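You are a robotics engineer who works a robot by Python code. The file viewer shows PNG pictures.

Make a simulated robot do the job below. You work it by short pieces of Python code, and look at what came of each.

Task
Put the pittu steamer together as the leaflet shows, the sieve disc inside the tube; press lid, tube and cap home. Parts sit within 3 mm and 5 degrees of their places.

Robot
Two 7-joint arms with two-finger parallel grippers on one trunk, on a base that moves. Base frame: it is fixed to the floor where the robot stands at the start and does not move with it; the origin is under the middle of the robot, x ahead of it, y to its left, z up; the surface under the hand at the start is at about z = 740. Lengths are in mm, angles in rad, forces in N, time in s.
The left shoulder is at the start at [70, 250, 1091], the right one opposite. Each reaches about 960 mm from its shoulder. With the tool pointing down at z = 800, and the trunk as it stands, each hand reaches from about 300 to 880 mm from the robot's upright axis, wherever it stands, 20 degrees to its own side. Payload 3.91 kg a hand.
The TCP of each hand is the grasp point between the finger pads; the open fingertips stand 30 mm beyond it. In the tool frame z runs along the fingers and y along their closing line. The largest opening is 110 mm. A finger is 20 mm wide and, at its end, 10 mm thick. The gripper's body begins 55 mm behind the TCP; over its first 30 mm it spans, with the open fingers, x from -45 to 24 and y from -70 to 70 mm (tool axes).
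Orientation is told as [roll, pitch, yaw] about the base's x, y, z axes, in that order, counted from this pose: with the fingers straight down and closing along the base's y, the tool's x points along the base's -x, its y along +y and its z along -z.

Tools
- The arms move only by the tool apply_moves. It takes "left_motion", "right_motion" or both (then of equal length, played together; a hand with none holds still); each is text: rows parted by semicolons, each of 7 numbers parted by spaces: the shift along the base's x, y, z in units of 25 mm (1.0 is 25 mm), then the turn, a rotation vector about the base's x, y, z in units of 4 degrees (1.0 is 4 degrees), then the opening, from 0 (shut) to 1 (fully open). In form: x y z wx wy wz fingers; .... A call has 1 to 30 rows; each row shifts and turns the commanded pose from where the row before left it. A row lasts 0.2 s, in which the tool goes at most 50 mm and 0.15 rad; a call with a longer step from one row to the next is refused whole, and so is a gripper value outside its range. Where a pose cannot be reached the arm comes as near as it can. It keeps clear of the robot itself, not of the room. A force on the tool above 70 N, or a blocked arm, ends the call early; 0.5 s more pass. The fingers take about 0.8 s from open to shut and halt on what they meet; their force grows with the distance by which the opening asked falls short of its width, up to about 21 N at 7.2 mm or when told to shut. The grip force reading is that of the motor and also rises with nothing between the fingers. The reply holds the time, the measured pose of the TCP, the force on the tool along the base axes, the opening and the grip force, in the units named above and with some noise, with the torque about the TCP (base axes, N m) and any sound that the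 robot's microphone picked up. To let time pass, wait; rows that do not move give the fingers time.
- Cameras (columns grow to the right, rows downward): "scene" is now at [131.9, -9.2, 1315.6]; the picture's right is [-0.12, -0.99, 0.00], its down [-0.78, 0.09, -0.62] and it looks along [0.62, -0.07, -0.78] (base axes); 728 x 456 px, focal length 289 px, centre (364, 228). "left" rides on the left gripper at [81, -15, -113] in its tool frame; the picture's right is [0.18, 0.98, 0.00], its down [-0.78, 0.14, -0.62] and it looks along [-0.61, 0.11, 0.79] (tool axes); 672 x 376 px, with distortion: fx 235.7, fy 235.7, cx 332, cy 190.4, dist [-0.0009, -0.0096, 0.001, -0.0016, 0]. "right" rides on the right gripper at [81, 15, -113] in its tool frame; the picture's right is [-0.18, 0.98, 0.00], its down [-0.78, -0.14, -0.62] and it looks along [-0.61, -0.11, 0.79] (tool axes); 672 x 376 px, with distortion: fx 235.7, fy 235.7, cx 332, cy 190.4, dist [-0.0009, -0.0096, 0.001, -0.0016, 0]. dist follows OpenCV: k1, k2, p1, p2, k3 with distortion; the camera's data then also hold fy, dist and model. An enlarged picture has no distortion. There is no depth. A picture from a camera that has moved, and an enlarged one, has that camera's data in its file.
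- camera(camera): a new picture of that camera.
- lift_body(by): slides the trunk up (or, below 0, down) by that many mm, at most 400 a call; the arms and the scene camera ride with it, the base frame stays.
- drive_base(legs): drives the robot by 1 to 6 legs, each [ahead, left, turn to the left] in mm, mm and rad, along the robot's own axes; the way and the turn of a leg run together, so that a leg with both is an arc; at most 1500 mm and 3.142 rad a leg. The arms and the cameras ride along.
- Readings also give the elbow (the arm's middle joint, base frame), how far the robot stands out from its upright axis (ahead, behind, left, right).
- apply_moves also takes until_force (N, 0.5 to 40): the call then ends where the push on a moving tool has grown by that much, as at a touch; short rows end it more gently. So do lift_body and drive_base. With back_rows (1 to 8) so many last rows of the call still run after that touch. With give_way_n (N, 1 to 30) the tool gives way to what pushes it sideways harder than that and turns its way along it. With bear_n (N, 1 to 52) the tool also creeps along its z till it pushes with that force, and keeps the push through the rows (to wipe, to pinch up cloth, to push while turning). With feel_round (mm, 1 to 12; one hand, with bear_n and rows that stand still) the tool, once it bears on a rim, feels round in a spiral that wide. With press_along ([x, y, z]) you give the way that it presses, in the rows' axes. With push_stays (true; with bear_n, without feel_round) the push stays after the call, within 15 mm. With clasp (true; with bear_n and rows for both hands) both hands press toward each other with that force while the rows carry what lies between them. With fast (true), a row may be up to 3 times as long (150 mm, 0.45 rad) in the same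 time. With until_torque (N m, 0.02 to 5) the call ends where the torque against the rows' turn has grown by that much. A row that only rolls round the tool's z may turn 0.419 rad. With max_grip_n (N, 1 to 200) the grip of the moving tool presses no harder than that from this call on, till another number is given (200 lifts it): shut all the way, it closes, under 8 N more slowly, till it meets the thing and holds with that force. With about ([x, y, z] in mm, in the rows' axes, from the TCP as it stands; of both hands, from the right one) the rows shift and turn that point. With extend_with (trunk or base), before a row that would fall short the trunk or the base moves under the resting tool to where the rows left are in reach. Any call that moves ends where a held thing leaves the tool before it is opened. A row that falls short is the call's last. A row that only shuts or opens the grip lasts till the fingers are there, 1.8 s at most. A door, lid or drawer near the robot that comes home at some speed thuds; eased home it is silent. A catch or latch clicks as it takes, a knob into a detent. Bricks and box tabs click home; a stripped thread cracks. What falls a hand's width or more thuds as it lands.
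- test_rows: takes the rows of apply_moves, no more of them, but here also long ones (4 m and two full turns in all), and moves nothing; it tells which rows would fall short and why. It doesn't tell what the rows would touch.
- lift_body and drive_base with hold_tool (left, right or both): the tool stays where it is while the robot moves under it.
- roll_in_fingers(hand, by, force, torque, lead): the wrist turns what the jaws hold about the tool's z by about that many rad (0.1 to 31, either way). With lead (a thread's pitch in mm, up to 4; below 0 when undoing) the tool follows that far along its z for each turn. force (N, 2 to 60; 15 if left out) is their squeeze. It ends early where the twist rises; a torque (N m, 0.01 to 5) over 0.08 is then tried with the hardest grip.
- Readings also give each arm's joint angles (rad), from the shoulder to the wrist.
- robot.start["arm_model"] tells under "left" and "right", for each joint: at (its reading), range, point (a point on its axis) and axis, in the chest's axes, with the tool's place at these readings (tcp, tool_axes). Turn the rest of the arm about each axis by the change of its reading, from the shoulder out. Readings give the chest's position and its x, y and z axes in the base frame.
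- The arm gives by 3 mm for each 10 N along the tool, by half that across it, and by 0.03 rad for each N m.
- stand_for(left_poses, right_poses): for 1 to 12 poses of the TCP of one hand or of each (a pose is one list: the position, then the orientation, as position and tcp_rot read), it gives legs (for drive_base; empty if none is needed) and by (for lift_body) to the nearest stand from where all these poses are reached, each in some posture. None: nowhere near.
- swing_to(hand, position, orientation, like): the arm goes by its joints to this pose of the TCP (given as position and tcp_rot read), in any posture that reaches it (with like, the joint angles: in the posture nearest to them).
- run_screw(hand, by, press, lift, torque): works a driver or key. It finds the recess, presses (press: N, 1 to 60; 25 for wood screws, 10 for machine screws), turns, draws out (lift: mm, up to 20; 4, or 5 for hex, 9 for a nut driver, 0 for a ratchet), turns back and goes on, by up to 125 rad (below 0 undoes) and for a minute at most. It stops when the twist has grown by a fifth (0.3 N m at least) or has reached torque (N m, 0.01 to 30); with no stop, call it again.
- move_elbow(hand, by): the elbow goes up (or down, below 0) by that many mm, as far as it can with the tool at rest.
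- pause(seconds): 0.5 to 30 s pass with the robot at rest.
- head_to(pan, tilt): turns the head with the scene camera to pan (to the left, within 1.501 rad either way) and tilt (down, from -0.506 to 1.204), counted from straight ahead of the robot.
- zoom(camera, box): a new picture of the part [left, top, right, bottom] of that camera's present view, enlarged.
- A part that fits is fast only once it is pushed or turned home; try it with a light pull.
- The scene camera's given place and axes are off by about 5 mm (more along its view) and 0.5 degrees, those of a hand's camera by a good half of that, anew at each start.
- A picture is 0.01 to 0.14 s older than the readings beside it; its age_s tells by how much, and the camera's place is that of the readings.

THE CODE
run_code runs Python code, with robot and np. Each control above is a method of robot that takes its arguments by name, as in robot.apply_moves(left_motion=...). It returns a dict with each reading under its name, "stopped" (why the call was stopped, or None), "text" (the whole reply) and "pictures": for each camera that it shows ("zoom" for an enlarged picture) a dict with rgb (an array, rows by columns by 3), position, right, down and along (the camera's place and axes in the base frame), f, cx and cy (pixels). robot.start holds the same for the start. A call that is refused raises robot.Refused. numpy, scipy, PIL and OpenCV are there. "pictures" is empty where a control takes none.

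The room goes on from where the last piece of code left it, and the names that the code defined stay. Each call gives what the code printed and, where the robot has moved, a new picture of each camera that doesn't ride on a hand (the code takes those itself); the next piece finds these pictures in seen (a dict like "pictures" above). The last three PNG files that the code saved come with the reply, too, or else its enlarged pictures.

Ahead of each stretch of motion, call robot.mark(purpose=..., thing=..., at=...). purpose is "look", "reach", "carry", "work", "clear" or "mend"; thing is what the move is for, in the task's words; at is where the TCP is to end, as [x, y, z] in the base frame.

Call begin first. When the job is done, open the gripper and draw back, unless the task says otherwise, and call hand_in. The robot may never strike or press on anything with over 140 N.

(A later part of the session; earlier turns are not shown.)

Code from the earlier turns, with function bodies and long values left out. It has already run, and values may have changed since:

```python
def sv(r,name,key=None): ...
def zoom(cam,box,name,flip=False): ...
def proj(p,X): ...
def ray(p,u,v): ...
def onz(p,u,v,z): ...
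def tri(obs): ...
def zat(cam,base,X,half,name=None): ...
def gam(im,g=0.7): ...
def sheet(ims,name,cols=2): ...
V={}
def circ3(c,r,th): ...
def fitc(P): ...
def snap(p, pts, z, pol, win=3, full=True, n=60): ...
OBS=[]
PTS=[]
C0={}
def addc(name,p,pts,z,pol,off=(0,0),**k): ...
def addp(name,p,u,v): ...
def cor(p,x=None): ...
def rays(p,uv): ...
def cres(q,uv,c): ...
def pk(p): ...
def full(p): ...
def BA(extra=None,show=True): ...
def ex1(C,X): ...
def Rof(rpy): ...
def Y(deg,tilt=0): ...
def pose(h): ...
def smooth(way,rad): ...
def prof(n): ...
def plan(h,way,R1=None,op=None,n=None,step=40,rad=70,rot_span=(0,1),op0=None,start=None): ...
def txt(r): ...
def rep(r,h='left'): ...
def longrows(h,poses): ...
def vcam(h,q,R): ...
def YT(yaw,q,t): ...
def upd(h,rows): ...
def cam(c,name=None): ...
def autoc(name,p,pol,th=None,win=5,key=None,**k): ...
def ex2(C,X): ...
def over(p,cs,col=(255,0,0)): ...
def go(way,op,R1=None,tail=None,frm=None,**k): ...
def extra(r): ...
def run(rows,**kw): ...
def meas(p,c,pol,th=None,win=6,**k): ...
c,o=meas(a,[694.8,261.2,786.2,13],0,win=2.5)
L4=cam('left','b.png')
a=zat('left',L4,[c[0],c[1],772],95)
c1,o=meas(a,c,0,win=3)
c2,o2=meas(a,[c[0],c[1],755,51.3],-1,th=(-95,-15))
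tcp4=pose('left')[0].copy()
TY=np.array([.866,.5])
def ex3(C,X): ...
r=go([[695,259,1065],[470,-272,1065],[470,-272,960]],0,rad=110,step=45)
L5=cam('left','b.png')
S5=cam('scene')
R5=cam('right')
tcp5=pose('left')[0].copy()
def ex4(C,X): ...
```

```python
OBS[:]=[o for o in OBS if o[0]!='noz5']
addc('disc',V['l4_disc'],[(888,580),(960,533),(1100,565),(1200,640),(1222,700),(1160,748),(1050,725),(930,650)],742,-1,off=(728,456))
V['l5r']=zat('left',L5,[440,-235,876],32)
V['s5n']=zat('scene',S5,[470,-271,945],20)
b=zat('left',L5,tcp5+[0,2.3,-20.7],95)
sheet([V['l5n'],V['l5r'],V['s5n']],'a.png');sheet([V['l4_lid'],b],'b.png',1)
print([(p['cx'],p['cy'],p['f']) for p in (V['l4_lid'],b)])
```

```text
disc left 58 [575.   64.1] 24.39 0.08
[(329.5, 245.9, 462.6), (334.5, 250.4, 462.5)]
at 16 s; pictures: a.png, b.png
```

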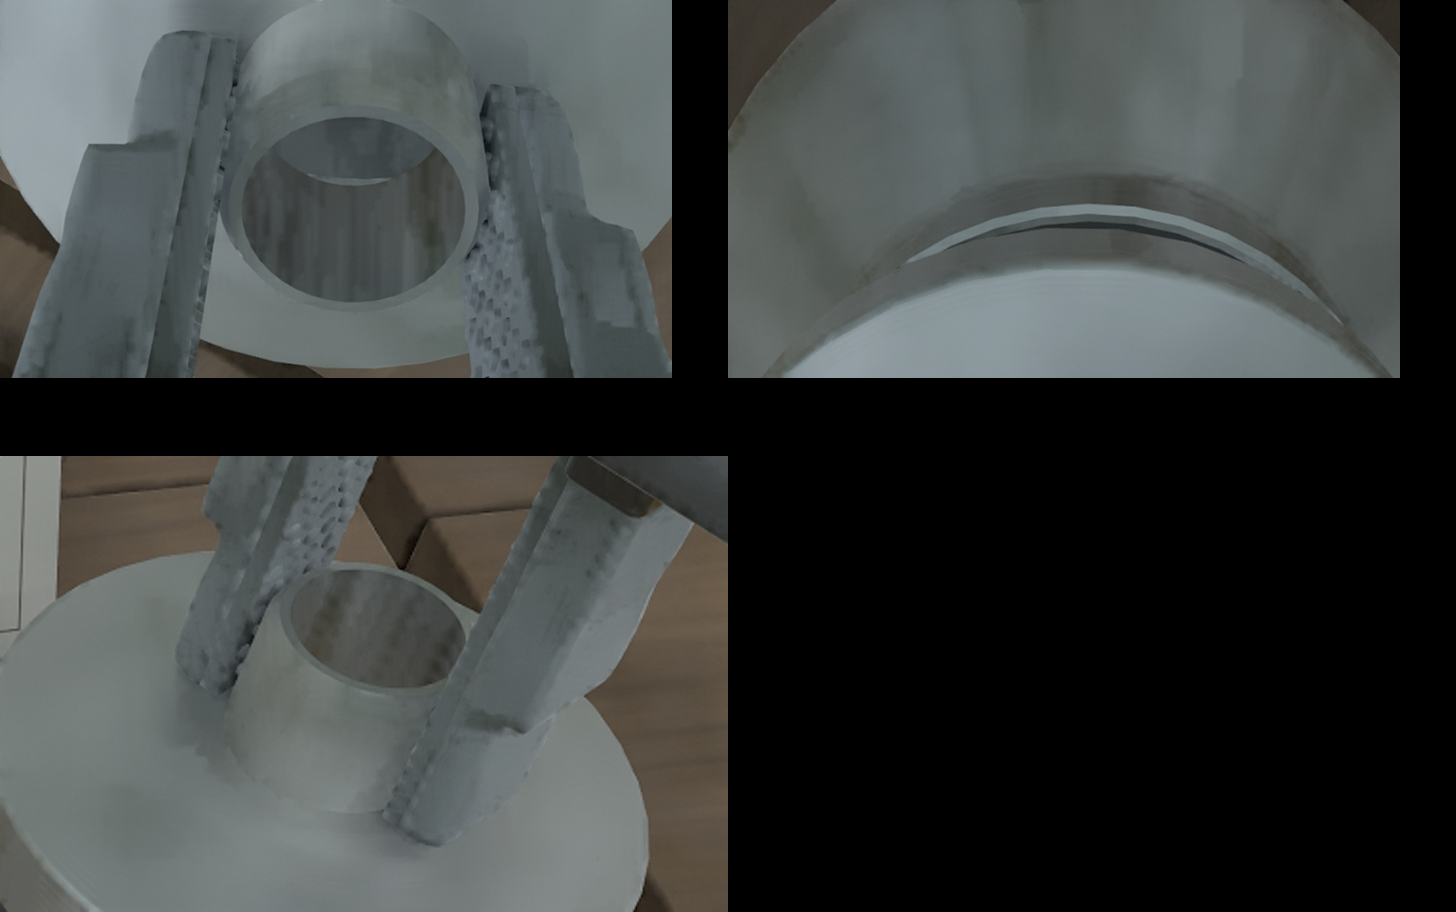

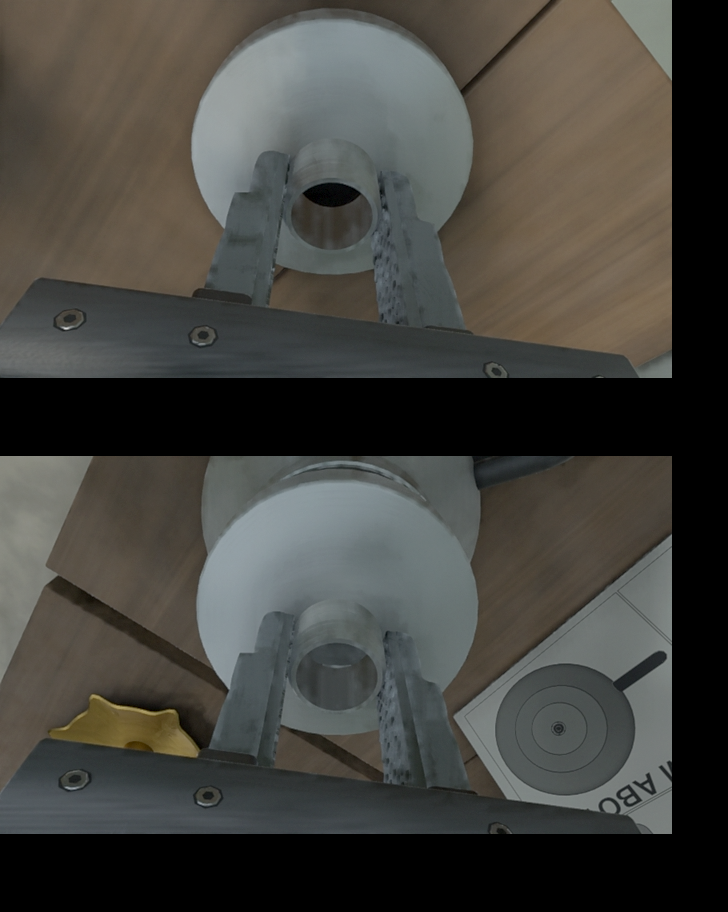

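```python
addc('noz5',V['l5n'],[(355,117),(243,208),(352,302),(465,212),(435,145)],953,1)
addc('noz5',V['s5n'],[(462,625),(425,587),(355,570),(305,585),(293,618),(335,668),(405,687),(440,681)],953,1,off=(0,456),full=False)
addc('pot',V['l5r'],[(935,245),(1000,219),(1090,209),(1180,222),(1250,251),(1300,284)],876,2,off=(728,0),full=False,win=4)
BA(ex4)
print('shift',C0['pot'][:3]-C0['lidb5'][:3])
sheet([over(V[k],['pot','lidb5','noz5']) for k in('l5r','s5','r5','l5n')],'a.png')
```

```text
noz5 left 60 [ 473.8 -272.4] 12.98 0.02
noz5 scene 58 [ 474.4 -272.2] 13.25 0.05
pot left 48 [ 475.  -270.8] 47.9 0.1
cost 294.1
scene [ 5.22  1.82 12.84  0.12  0.15 -0.23] [1.36 1.1  0.95 0.1  0.12 0.07]
left [-0.7  -0.61 -0.92  0.1  -0.05 -0.38] [0.44 0.86 0.86 0.1  0.09 0.08]
right [ 1.63  1.86  1.59 -0.11  0.05 -0.07] [0.78 0.96 0.92 0.1  0.08 0.07]
pot [ 471.9 -270.2  875.7   47. ] [0.6 0.7 0.7 0.1]
tube_in [545.9 203.5 949.9  25.3] [0.8 0.5 1.  0.1]
disc [574.9  63.8 743.   24.5] [0.5 0.7 0.8 0. ]
caphole [432.4 173.2 761.    7.9] [0.5 0.7 0.9 0.1]
noz_in [667.4 252.7 786.3  12.8] [0.5 0.8 0.7 0. ]
lidtop [667.2 252.8 755.4  50.9] [0.5 0.8 0.8 0.1]
tube_out [545.8 203.4 949.9  27.4] [0.8 0.5 1.  0.2]
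noz_out [667.4 252.7 786.3  14.4] [0.5 0.8 0.7 0.1]
noz2 [694.3 259.9 786.4  12.8] [0.5 0.7 0.8 0.1]
lid2 [694.1 260.  755.4  50.9] [0.6 0.8 0.9 0.2]
lidb5 [ 471.1 -271.6  908.2   51.3] [0.6 0.8 0.7 0.3]
noz5 [ 471.2 -271.8  954.    12.9] [0.6 0.7 0.7 0.1]
seam1 [514.7 352.4 739.7] [0.9 1.4 1.1]
seam2 [713.4 357.9 739.5] [0.9 1.1 1.2]
seam3 [ 533.  -441.9  739.7] [1.5 1.7 1.5]
seam4 [ 538.2 -479.4  713.2] [3.5 4.9 6.3]
hbot [575.2  63.6 929.4] [0.7 0.8 1. ]
shift [  0.80863639   1.43963108 -32.49427028]
at 16 s; pictures: a.png
```

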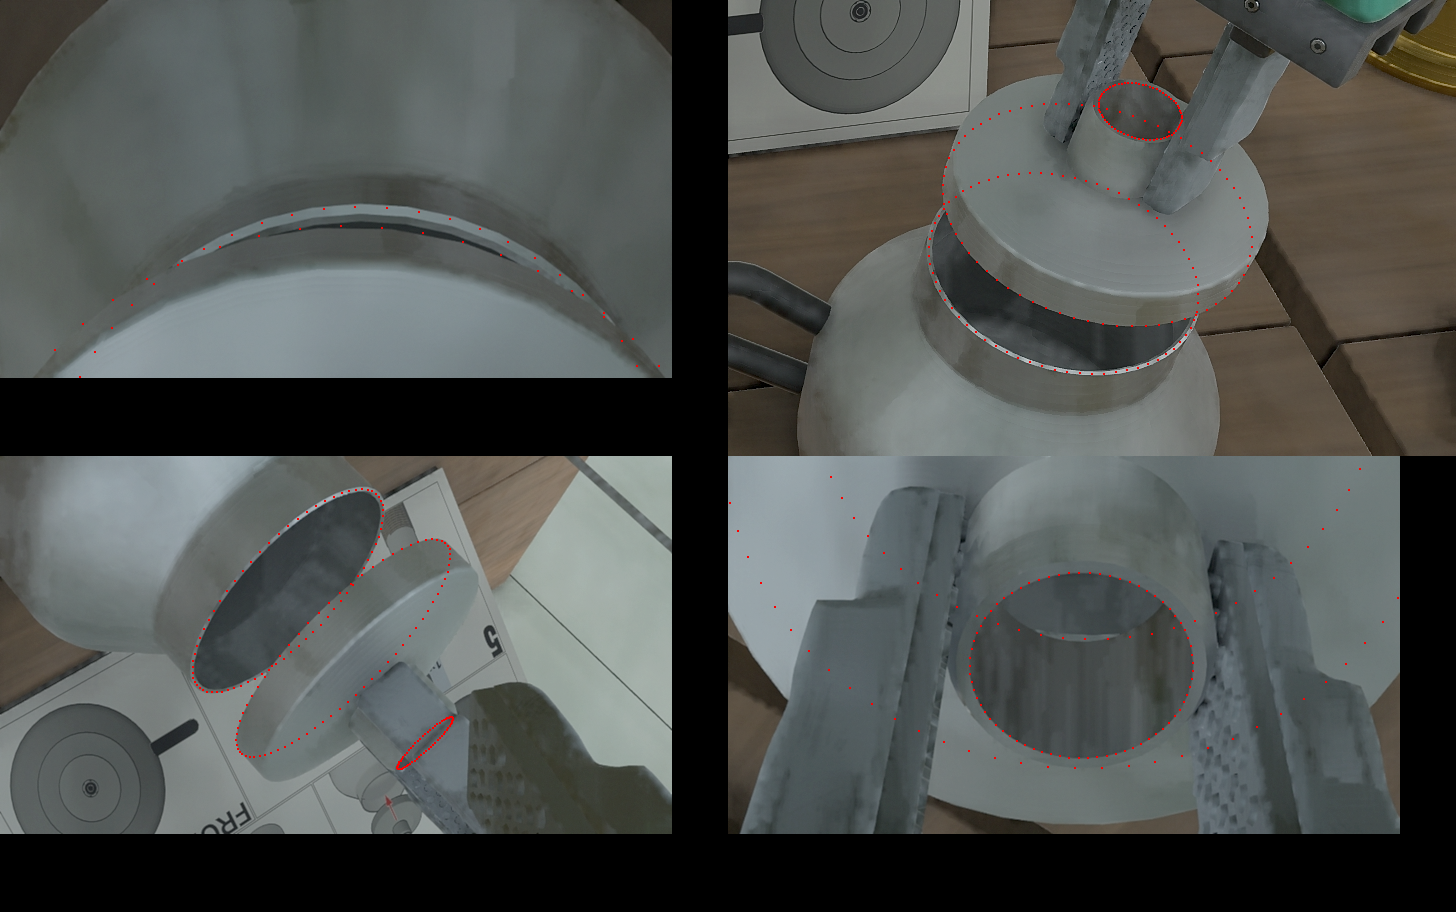

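```python
PTS[:]=[o for o in PTS if not(o[1] is V['l5']) and o[0]!='seam4']
BA(ex4)
d=C0['pot'][:3]-C0['lidb5'][:3];print('shift',d)
TG=tcp5+d
robot.mark(purpose='carry',thing='lid',at=list(TG+[0,0,-14]))
r=go([TG+[0,0,4]],0,step=12)
def relcheck():
    S=cam('scene');R=cam('right');c=C0['lidb5'].copy();c[:3]+=pose('left')[0]-tcp5
    a=zat('scene',S,[470,-271,880],42);b=zat('right',R,[470,-271,880],42)
    sheet([over(a,['pot',c]),over(b,['pot',c]),a,b],'a.png');print(c,C0['pot'])
    return a,b,c
a,b,c=relcheck()
```

```text
cost 59.1
scene [ 5.01  1.89 12.92  0.14  0.18 -0.23] [1.37 1.1  0.95 0.1  0.12 0.07]
left [-0.61 -0.41 -0.67  0.13 -0.09 -0.39] [0.44 0.86 0.85 0.1  0.09 0.08]
right [ 1.45  1.84  1.77 -0.12  0.06 -0.07] [0.78 0.96 0.92 0.1  0.08 0.07]
pot [ 472.  -270.3  875.7   47. ] [0.6 0.7 0.7 0.1]
tube_in [546.2 203.4 949.7  25.3] [0.8 0.5 1.  0.1]
disc [575.   63.6 742.9  24.5] [0.5 0.7 0.8 0. ]
caphole [432.5 173.  760.9   7.9] [0.5 0.7 0.9 0.1]
noz_in [667.5 252.6 786.3  12.8] [0.5 0.8 0.7 0. ]
lidtop [667.3 252.6 755.3  50.9] [0.5 0.8 0.8 0.1]
tube_out [546.1 203.3 949.7  27.4] [0.8 0.5 1.  0.2]
noz_out [667.5 252.6 786.3  14.4] [0.5 0.8 0.7 0.1]
noz2 [694.4 259.8 786.4  12.8] [0.5 0.7 0.8 0.1]
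lid2 [694.2 259.9 755.4  50.9] [0.6 0.8 0.9 0.2]
lidb5 [ 471.2 -271.7  908.1   51.2] [0.6 0.7 0.7 0.3]
noz5 [ 471.4 -271.9  953.9   12.8] [0.6 0.7 0.7 0.1]
seam1 [514.8 352.3 739.5] [0.9 1.4 1.1]
seam2 [713.5 357.7 739.4] [0.9 1.1 1.2]
seam3 [ 534.4 -442.8  739.3] [1.4 1.6 1.5]
hbot [575.3  63.4 929.3] [0.6 0.8 1. ]
shift [  0.79620008   1.42187858 -32.46381881]
t 16.8 stop None | position=[473.1, -270.8, 931.1] tcp_rot=[-0.002, 0.004, -1.045] wrist_force=[-0.6, -0.9, -1.3] wrist_torque=[-0.02, -0.03, 0.02] opening=30.8 gripper_force=21.3
[ 473.2047035  -270.03612447  879.83879504   51.23706586] [ 472.00090358 -270.31424589  875.67497623   46.96120618]
at 17 s; pictures: scene, a.png
```

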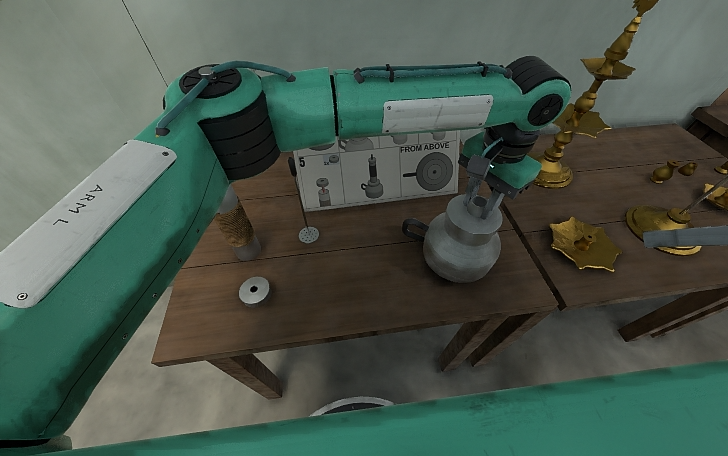

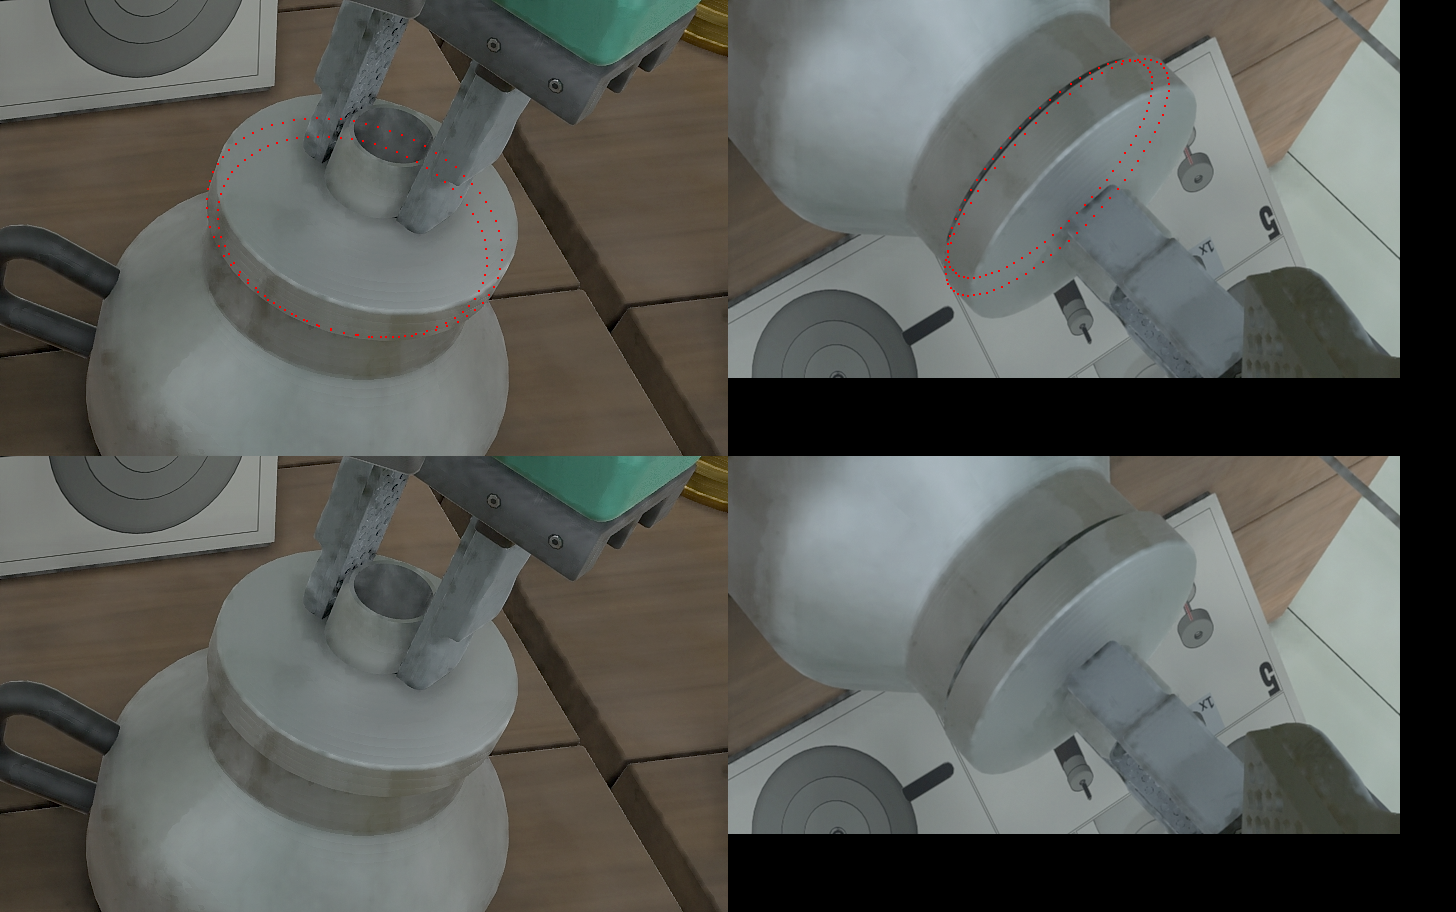

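```python
def mm(*steps,op=0): return [[s[0]/25,s[1]/25,s[2]/25,0,0,0,op] for s in steps]
r=run(mm((-1.2,-.3,-2),*[(0,0,-3)]*7),until_force=8)
a,b,c=relcheck()
```

```text
t 18.9 stop stopped in row 8 (left hand): the force on the tool changed by as much as was asked; the commanded pose now lies on the row's line, as far along as the tool got | position=[470.5, -271.0, 917.0] tcp_rot=[-0.002, 0.002, -1.045] wrist_force=[-0.1, 0.4, 1.0] wrist_torque=[0.0, -0.05, -0.02] opening=30.8 gripper_force=21.0
>> stopped in row 8 (left hand): the force on the tool changed by as much as was asked; the commanded pose now lies on the row's line, as far along as the tool got
[ 470.6047035  -270.23612447  865.73879504   51.23706586] [ 472.00090358 -270.31424589  875.67497623   46.96120618]
at 19 s; pictures: scene, a.png
```

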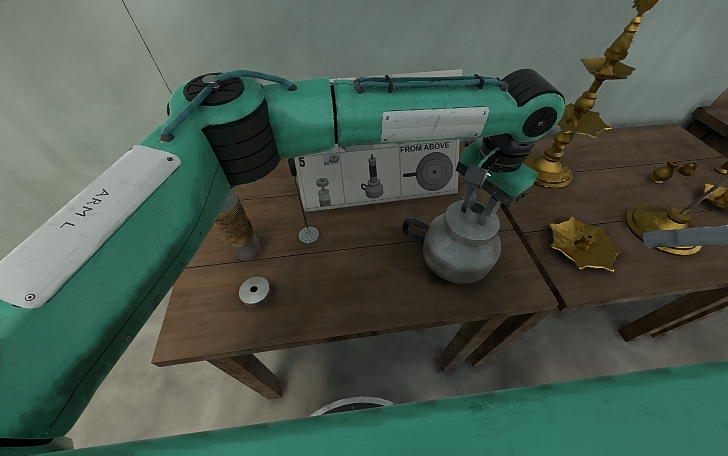

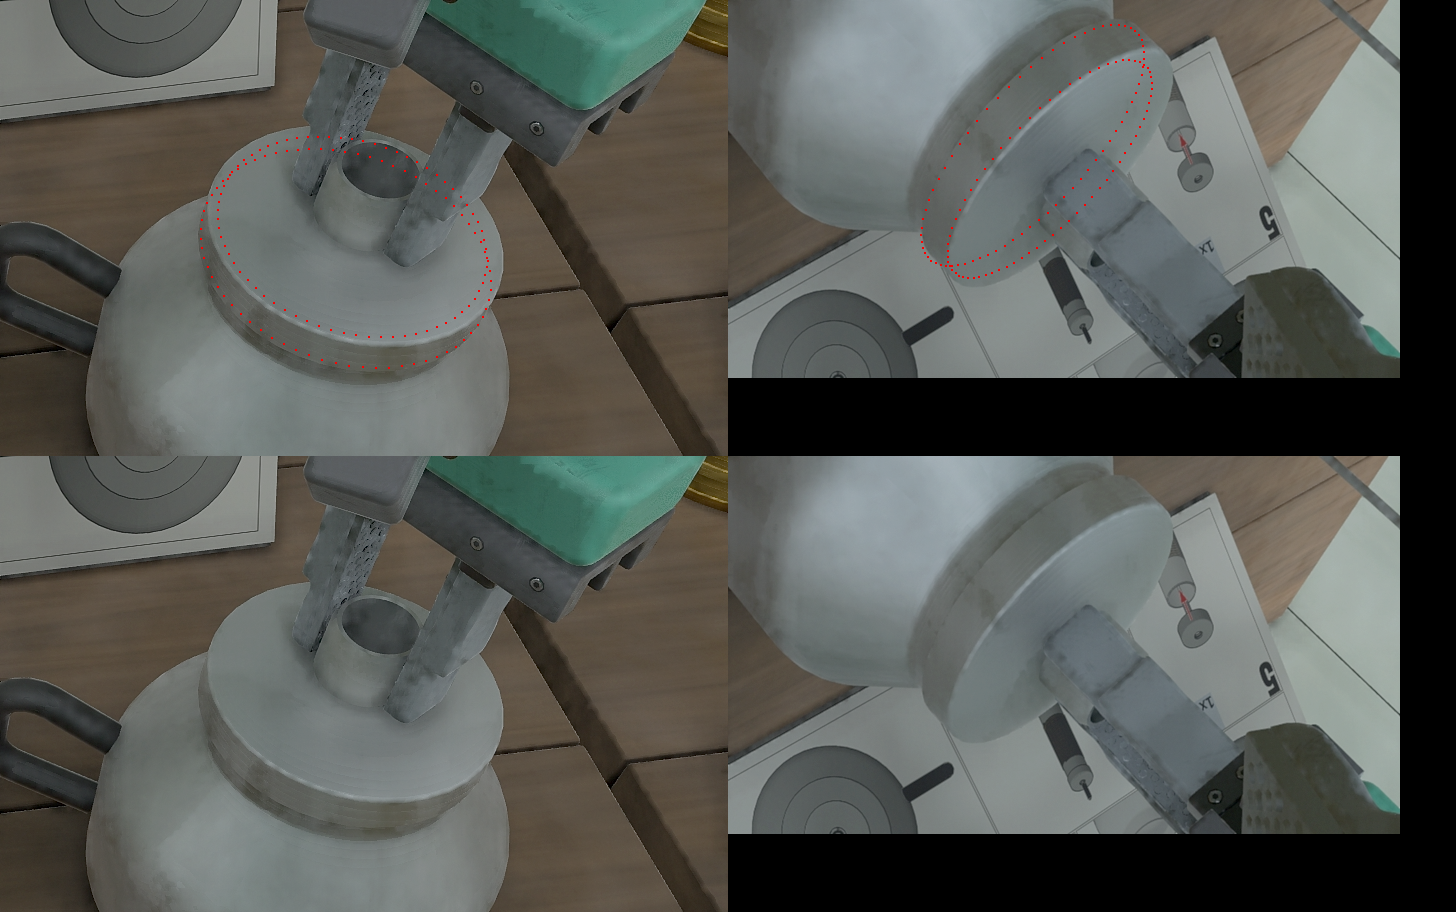

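```python
robot.mark(purpose='work',thing='lid',at=[470.5,-271,914])
r=run(mm(*[(0,0,0)]*7),bear_n=35)
a,b,c=relcheck()
L6=cam('left');n6=zat('left',L6,pose('left')[0]+[-1.1,1.5,-6.4],35);sheet([V['l5n'],n6],'b.png',1)
```

```text
t 20.4 stop None | position=[470.1, -270.9, 915.0] tcp_rot=[0.001, -0.004, -1.046] wrist_force=[3.0, -0.8, 35.3] wrist_torque=[0.13, -0.04, -0.05] opening=30.8 gripper_force=21.0
>> heard: snap
[ 470.2047035  -270.13612447  863.73879504   51.23706586] [ 472.00090358 -270.31424589  875.67497623   46.96120618]
at 20 s; pictures: scene, a.png, b.png
```

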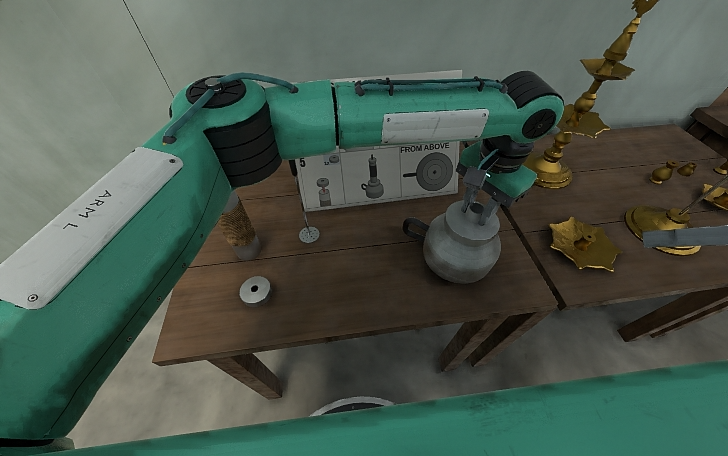

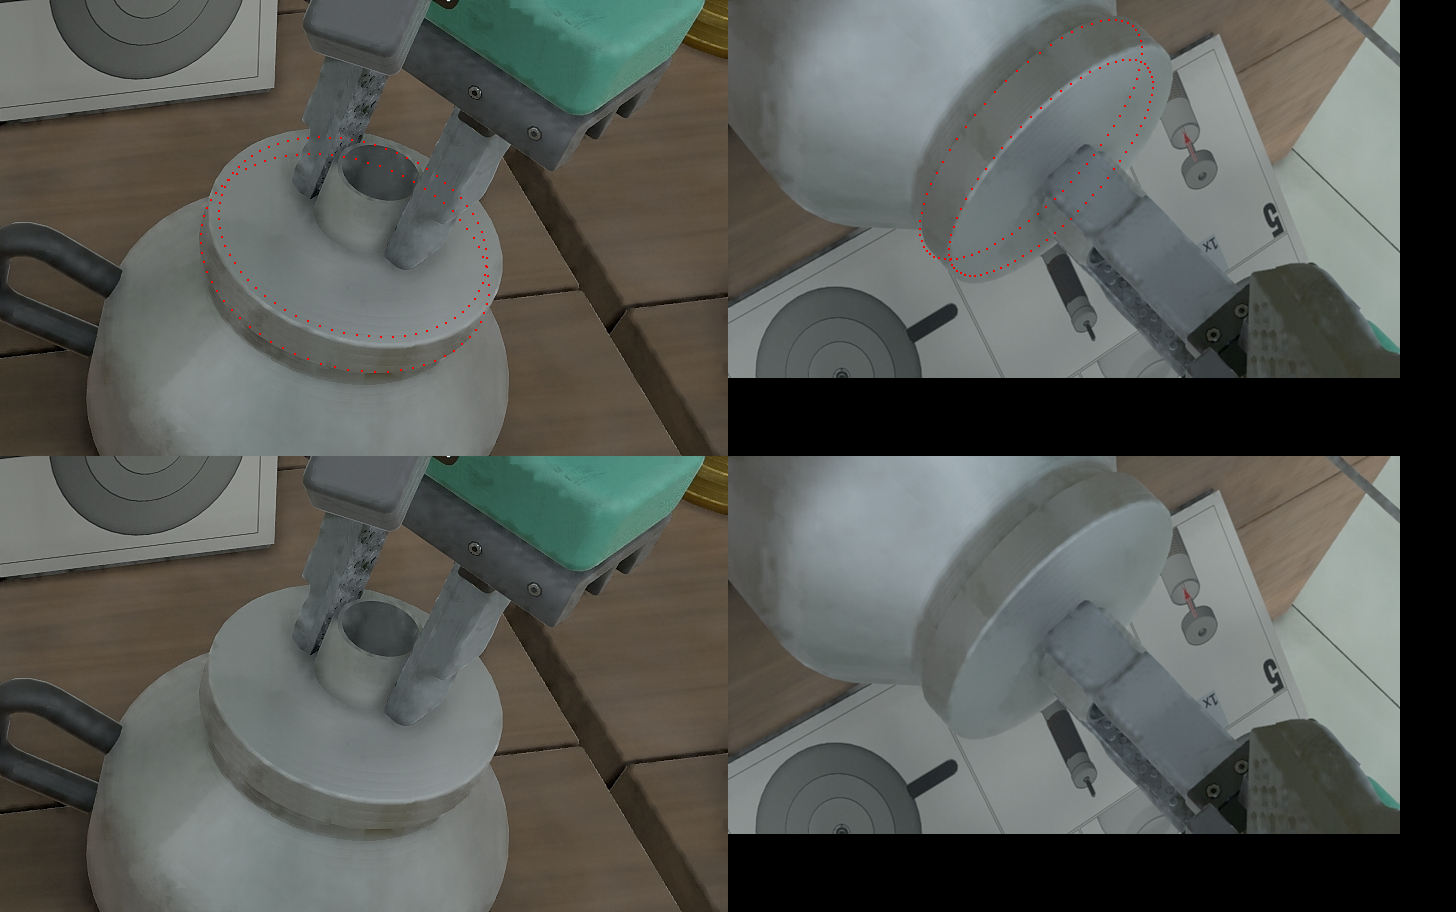

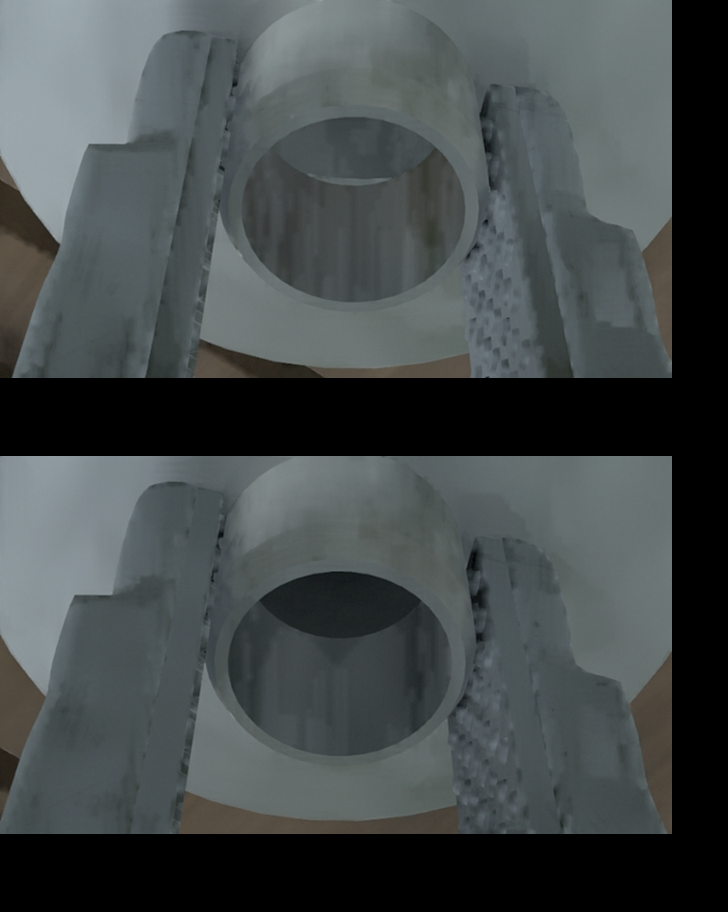

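```python
rr_=robot.camera(camera='left');print(rr_['text'])
```

```text
taken
at 20 s; pictures: none, as the robot has not moved
```

```python
print(rr_.keys(), rr_.get('left_wrist_force'),rr_.get('left_position'));S=cam('scene');print(S['position'],S5['position'],r['chest position']);print(r['text'])
t=robot.test_rows(left_motion=txt(mm((0,0,1))));print(t.keys())
```

```text
dict_keys(['stopped', 'text', 'taken', 'pictures']) None None
[ 127.9  -11.1 1316.5] [ 130.1  -12.4 1316.2] [2.2, -1.5, 1093.8]
time_s: 20.4
left_position: [470.1, -270.9, 915.0]
left_tcp_rot: [0.001, -0.004, -1.046]
left_wrist_force: [3.0, -0.8, 35.3]
left_mean force: [1.96, -0.76, 26.21]
left_wrist_torque: [0.13, -0.04, -0.05]
left_opening: 30.8
left_gripper_force: 21.0
left_joint angles: [1.623, -0.332, -1.597, 1.216, 1.63, -1.545, 0.503]
left_elbow: [441.6, 102.5, 1107.1]
right_position: [317.6, -472.0, 989.5]
right_tcp_rot: [0.682, -0.59, -0.046]
right_wrist_force: [-0.6, -0.1, 0.2]
right_mean force: [-0.05, -0.06, -0.28]
right_wrist_torque: [0.0, 0.01, -0.03]
right_opening: 109.9
right_gripper_force: 0.1
right_joint angles: [2.733, 2.34, -2.016, 2.241, -1.216, 1.754, -3.009]
right_elbow: [-27.8, -552.9, 842.6]
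left joints allow a turn about the tool's z of: [3.491, -2.443]
trunk travel left (down, up): [-527.0, 413.0]
robot x, y, heading: [-4.1, -2.0, 0.001]
stands out: [531.0, 290.0, 324.0, 644.0]
chest position: [2.2, -1.5, 1093.8]
chest axes: [[1.0, 0.0001, -0.0004], [-0.0001, 1.0, 0.0013], [0.0004, -0.0013, 1.0]]
head pan, tilt: [-0.119, 0.899]
heard: snap
dict_keys(['stopped', 'text', 'every row is in reach', 'pictures'])
at 20 s; pictures: scene
```

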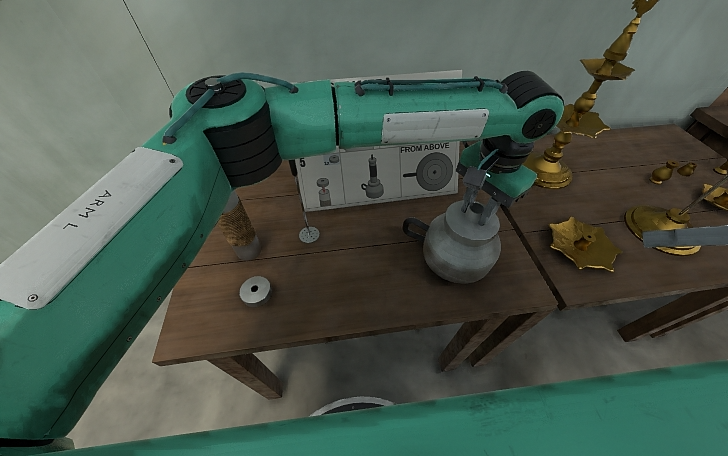

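```python
robot.mark(purpose='work',thing='lid',at=[470.5,-271,917.5])
r=run(mm((0,0,4),(0,0,5),(0,0,3)))
f=r['left_wrist_force'][2]
if f>-2 and r['left_position'][2]<917:
    d=max(f,0)*.4+3.5
    r=run(mm((0,0,d/2),(0,0,d/2),(0,0,0),(0,0,0)));print(r.get('left_mean force'))
a,b,c=relcheck()
```

```text
t 21.4 stop None | position=[470.1, -270.9, 915.1] tcp_rot=[0.001, -0.002, -1.046] wrist_force=[2.2, -1.0, 5.0] wrist_torque=[-0.07, -0.07, 0.0] opening=30.8 gripper_force=20.8
t 22.3 stop None | position=[470.9, -269.8, 917.8] tcp_rot=[-0.004, 0.002, -1.045] wrist_force=[1.1, 0.6, -4.3] wrist_torque=[-0.04, 0.04, 0.01] opening=30.9 gripper_force=21.5
[-0.07, -0.05, -4.56]
[ 471.0047035  -269.03612447  866.53879504   51.23706586] [ 472.00090358 -270.31424589  875.67497623   46.96120618]
at 22 s; pictures: scene, a.png
```

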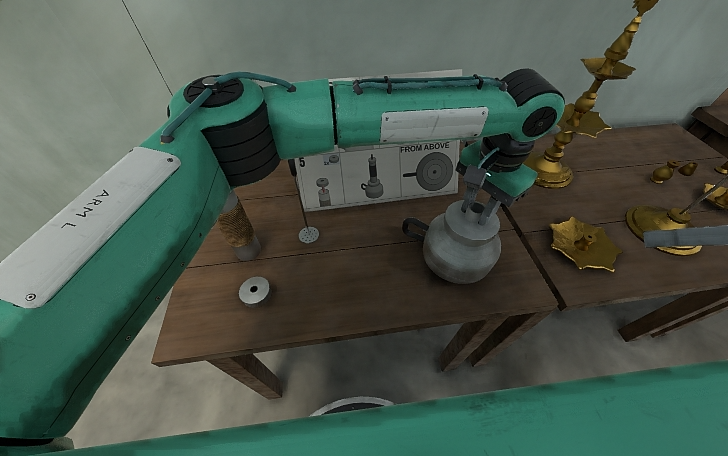

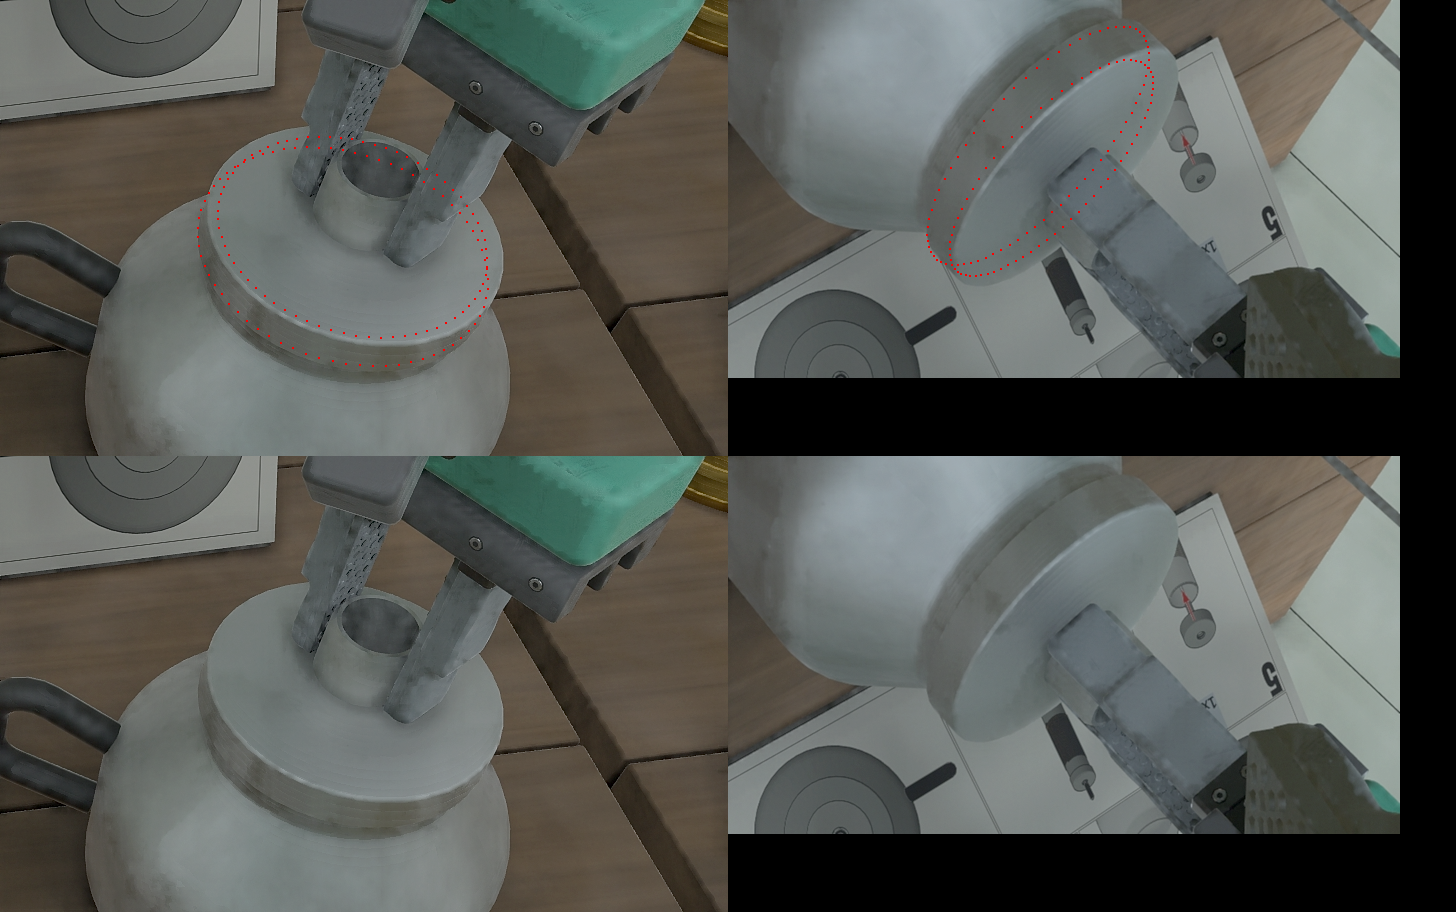

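```python
robot.mark(purpose='clear',thing='lid',at=[471,-270,1000])
r=run(mm((0,0,-2.5),(0,0,-2),(0,0,0))+mm((0,0,0),op=.55))
NOZ=pose('left')[0]+[.2,.7,0];NOZ[2]=909.5;print(NOZ)
robot.mark(purpose='reach',thing='tube',at=[546,203.4,940])
r=go([[471,-270,1050],[546,203.4,1050],[546,203.4,1000]],.8,op0=.55,rad=70,step=45)
L7=cam('left','b.png');S7=cam('scene');R7=cam('right')
V['l7']=zat('left',L7,[546,203.4,950],60);V['s7']=zat('scene',S7,NOZ,30);V['r7']=zat('right',R7,NOZ-[0,0,15],32);V['s7t']=zat('scene',S7,[546,203,900],55)
nz=[*NOZ,12.85]
sheet([over(V['l7'],['tube_in']),over(V['s7'],[nz]),over(V['r7'],[nz]),over(V['s7t'],['tube_in',[546,203.4,905,27.5]])],'a.png')
```

```text
t 23.4 stop None | position=[469.4, -269.7, 914.9] tcp_rot=[-0.002, 0.002, -1.045] wrist_force=[-1.4, -0.5, 3.7] wrist_torque=[0.06, -0.02, 0.03] opening=60.6 gripper_force=0.1
[ 469.6 -269.   909.5]
t 27.2 stop None | position=[546.2, 202.8, 998.0] tcp_rot=[-0.002, 0.004, -1.045] wrist_force=[0.4, -0.5, 0.4] wrist_torque=[-0.03, -0.03, 0.03] opening=87.2 gripper_force=0.0
at 27 s; pictures: scene, b.png, a.png
```

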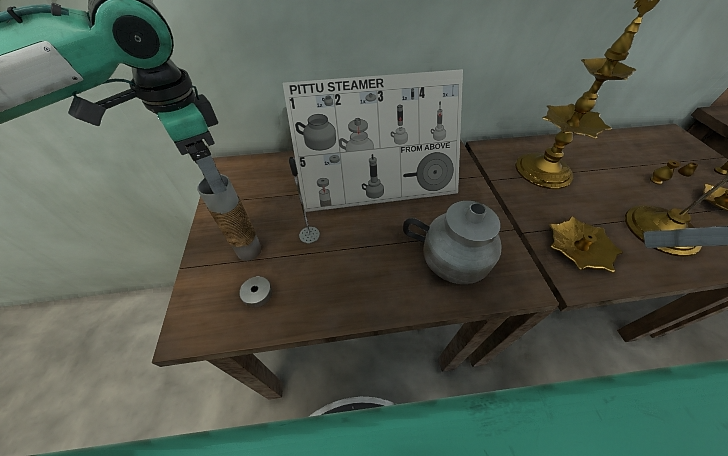

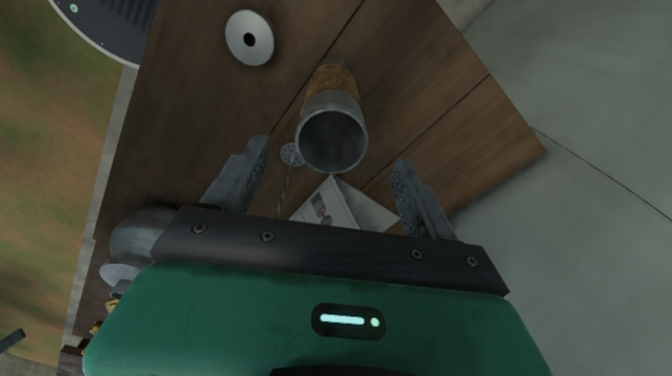

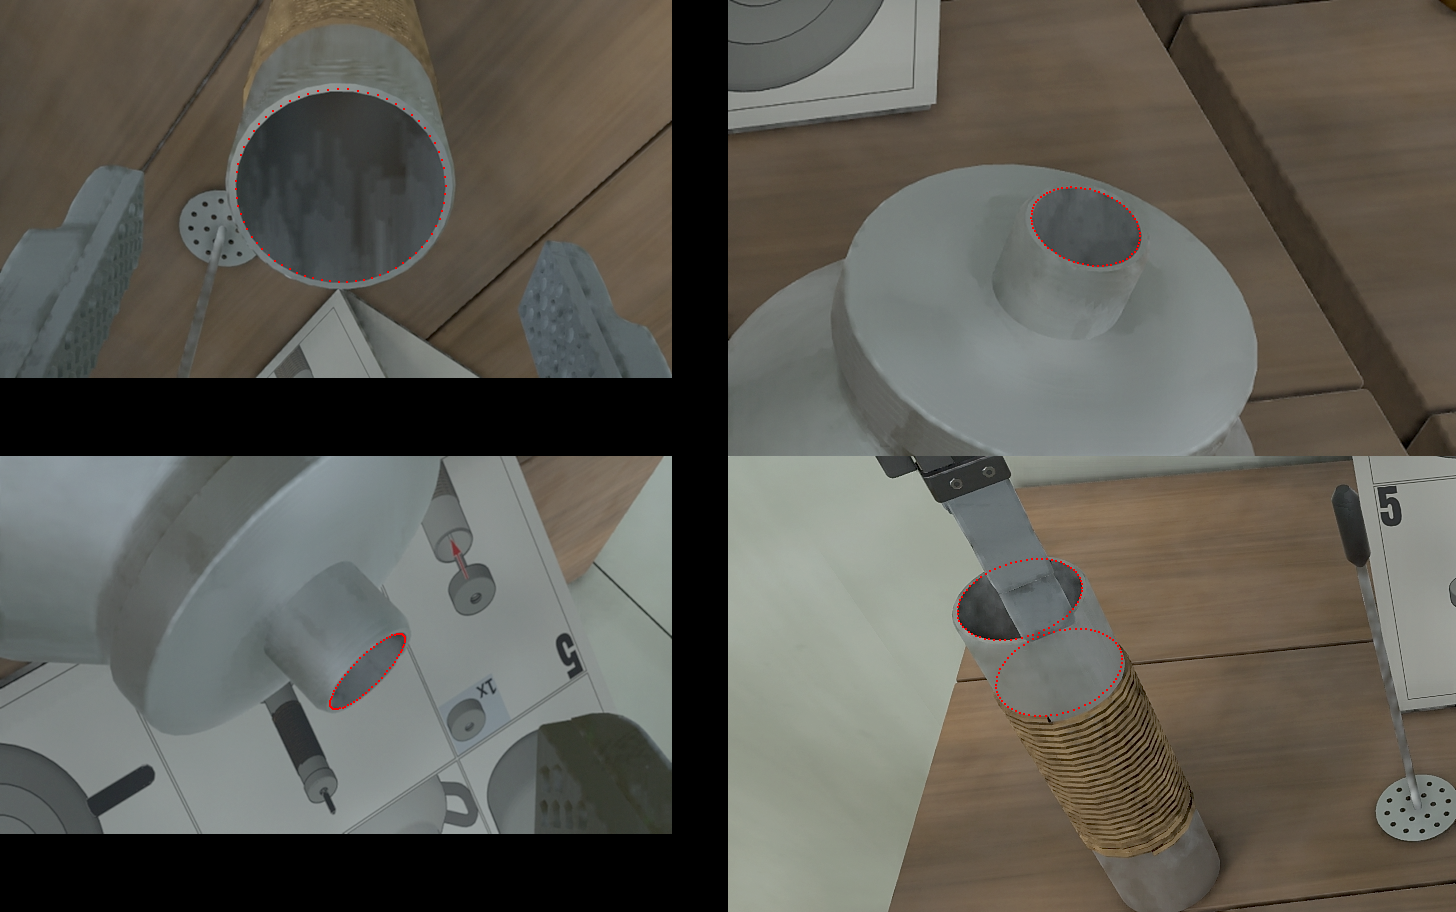

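```python
autoc('tube_in',V['l7'],1,win=5)
C0['noz7']=np.array(nz);autoc('noz7',V['s7'],1,win=3);autoc('noz7',V['r7'],1,win=3)
V['l7c']=zat('left',L7,[432.5,173,761],36);autoc('caphole',V['l7c'],1,win=8)
BA(ex4)
c=C0['tube_in']
r=go([[c[0],c[1],935]],.7,op0=.8,step=20,until_force=5)
L8=cam('left','b.png')
V['l8']=zat('left',L8,c[:3],70)
c8,o=meas(V['l8'],c,1,th=(50,210),win=5)
sheet([over(V['l8'],['tube_in']),over(V['l7c'],['caphole'])],'a.png')
```

```text
tube_in left 59 [548. 203.] 25.22 0.06
noz7 scene 59 [ 470.3 -267.7] 13.19 0.05
noz7 right 58 [ 461.7 -274.4] 12.97 0.41
caphole left 57 [435.9 173.9] 7.85 0.03
cost 64.7
scene [ 4.67  2.03 12.99  0.14  0.21 -0.23] [1.29 1.06 0.88 0.1  0.11 0.07]
left [-0.65 -0.64 -0.91  0.12 -0.1  -0.4 ] [0.39 0.65 0.72 0.08 0.07 0.07]
right [ 1.66  1.7   1.73 -0.12  0.04 -0.07] [0.68 0.93 0.88 0.09 0.08 0.07]
pot [ 471.9 -270.2  875.7   47. ] [0.5 0.6 0.6 0.1]
tube_in [545.9 203.3 949.8  25.3] [0.4 0.4 0.8 0.1]
disc [574.9  63.6 742.9  24.5] [0.4 0.5 0.8 0. ]
caphole [432.5 173.  760.8   7.9] [0.4 0.5 0.9 0.1]
noz_in [667.5 252.5 786.2  12.8] [0.4 0.6 0.7 0. ]
lidtop [667.3 252.5 755.3  50.9] [0.5 0.6 0.8 0.1]
tube_out [545.8 203.2 949.8  27.4] [0.5 0.5 0.8 0.2]
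noz_out [667.5 252.5 786.2  14.4] [0.4 0.6 0.7 0.1]
noz2 [694.3 259.9 786.3  12.9] [0.4 0.6 0.7 0. ]
lid2 [694.1 259.9 755.3  50.9] [0.6 0.7 0.9 0.2]
lidb5 [ 471.1 -271.6  908.1   51.3] [0.5 0.6 0.7 0.3]
noz5 [ 471.2 -271.8  953.9   12.9] [0.5 0.6 0.7 0.1]
noz7 [ 469.  -268.9  909.7   13. ] [0.9 0.9 0.8 0.1]
seam1 [514.8 352.2 739.4] [0.8 1.3 1.1]
seam2 [713.5 357.6 739.2] [0.9 0.9 1.1]
seam3 [ 534.2 -442.8  739.2] [1.4 1.6 1.5]
hbot [575.2  63.4 929.3] [0.6 0.7 1. ]
t 30.3 stop None | position=[545.4, 203.8, 934.4] tcp_rot=[0.003, 0.005, -1.048] wrist_force=[0.5, -0.6, 0.1] wrist_torque=[0.0, -0.01, 0.01] opening=76.5 gripper_force=0.1
meas left 60 [544.51 203.42] 25.22 0.05
at 30 s; pictures: scene, b.png, a.png
```

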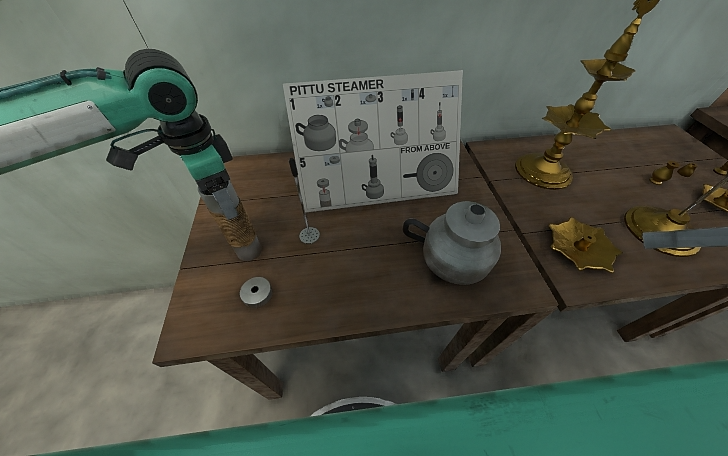

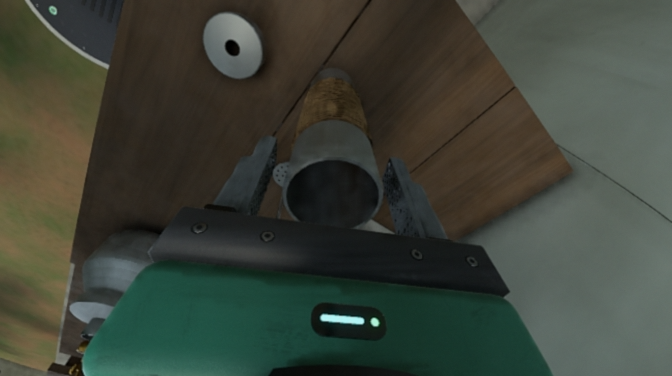

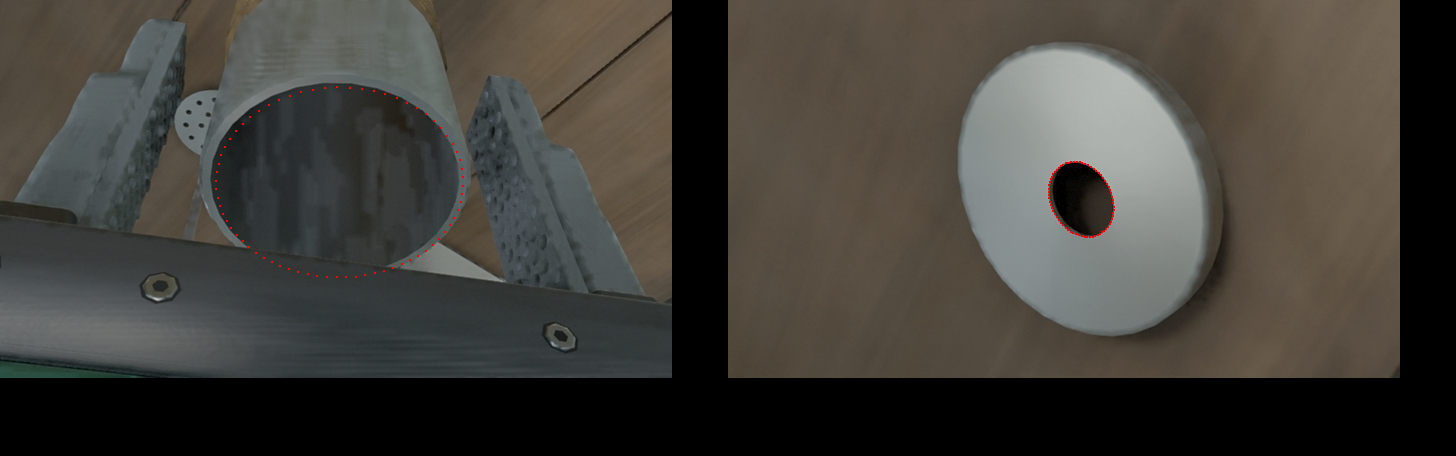

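```python
r=run(mm((0,0,0)))
tcp8=pose('left')[0].copy();L8b=cam('left')
way=[[545,204,1010],[470,40,1142],[469,-269,1142],[469,-269,1120]]
t=robot.test_rows(left_motion=txt(plan('left',way,None,0,step=42,rad=70)))['text'];print(t)
if 'every row' in t and 50<r['left_opening']<57:
    robot.mark(purpose='carry',thing='tube',at=[469,-269,1082])
    r=go(way,0,step=42,rad=70)
    L9=cam('left','b.png');S9=cam('scene');R9=cam('right')
    tcp9=pose('left')[0].copy()
    tb=[*(tcp9+[0,0,739.5-tcp8[2]]),27.4]
    V['l9']=zat('left',L9,[469,-269,905],50);V['s9']=zat('scene',S9,[469,-269,915],32);V['r9']=zat('right',R9,[469,-269,915],32)
    sheet([over(V[k],['noz7',tb]) for k in('l9','s9','r9')],'a.png')
```

```text
t 32.1 stop None | position=[545.4, 204.4, 935.6] tcp_rot=[-0.001, 0.0, -1.048] wrist_force=[0.5, 0.8, 3.3] wrist_torque=[0.05, 0.02, 0.02] opening=55.5 gripper_force=20.8
every row is in reach
t 36.6 stop None | position=[469.7, -269.3, 1119.3] tcp_rot=[0.001, 0.001, -1.047] wrist_force=[-0.3, 0.5, -1.8] wrist_torque=[-0.03, 0.0, -0.03] opening=55.5 gripper_force=21.1
at 37 s; pictures: scene, b.png, a.png
```

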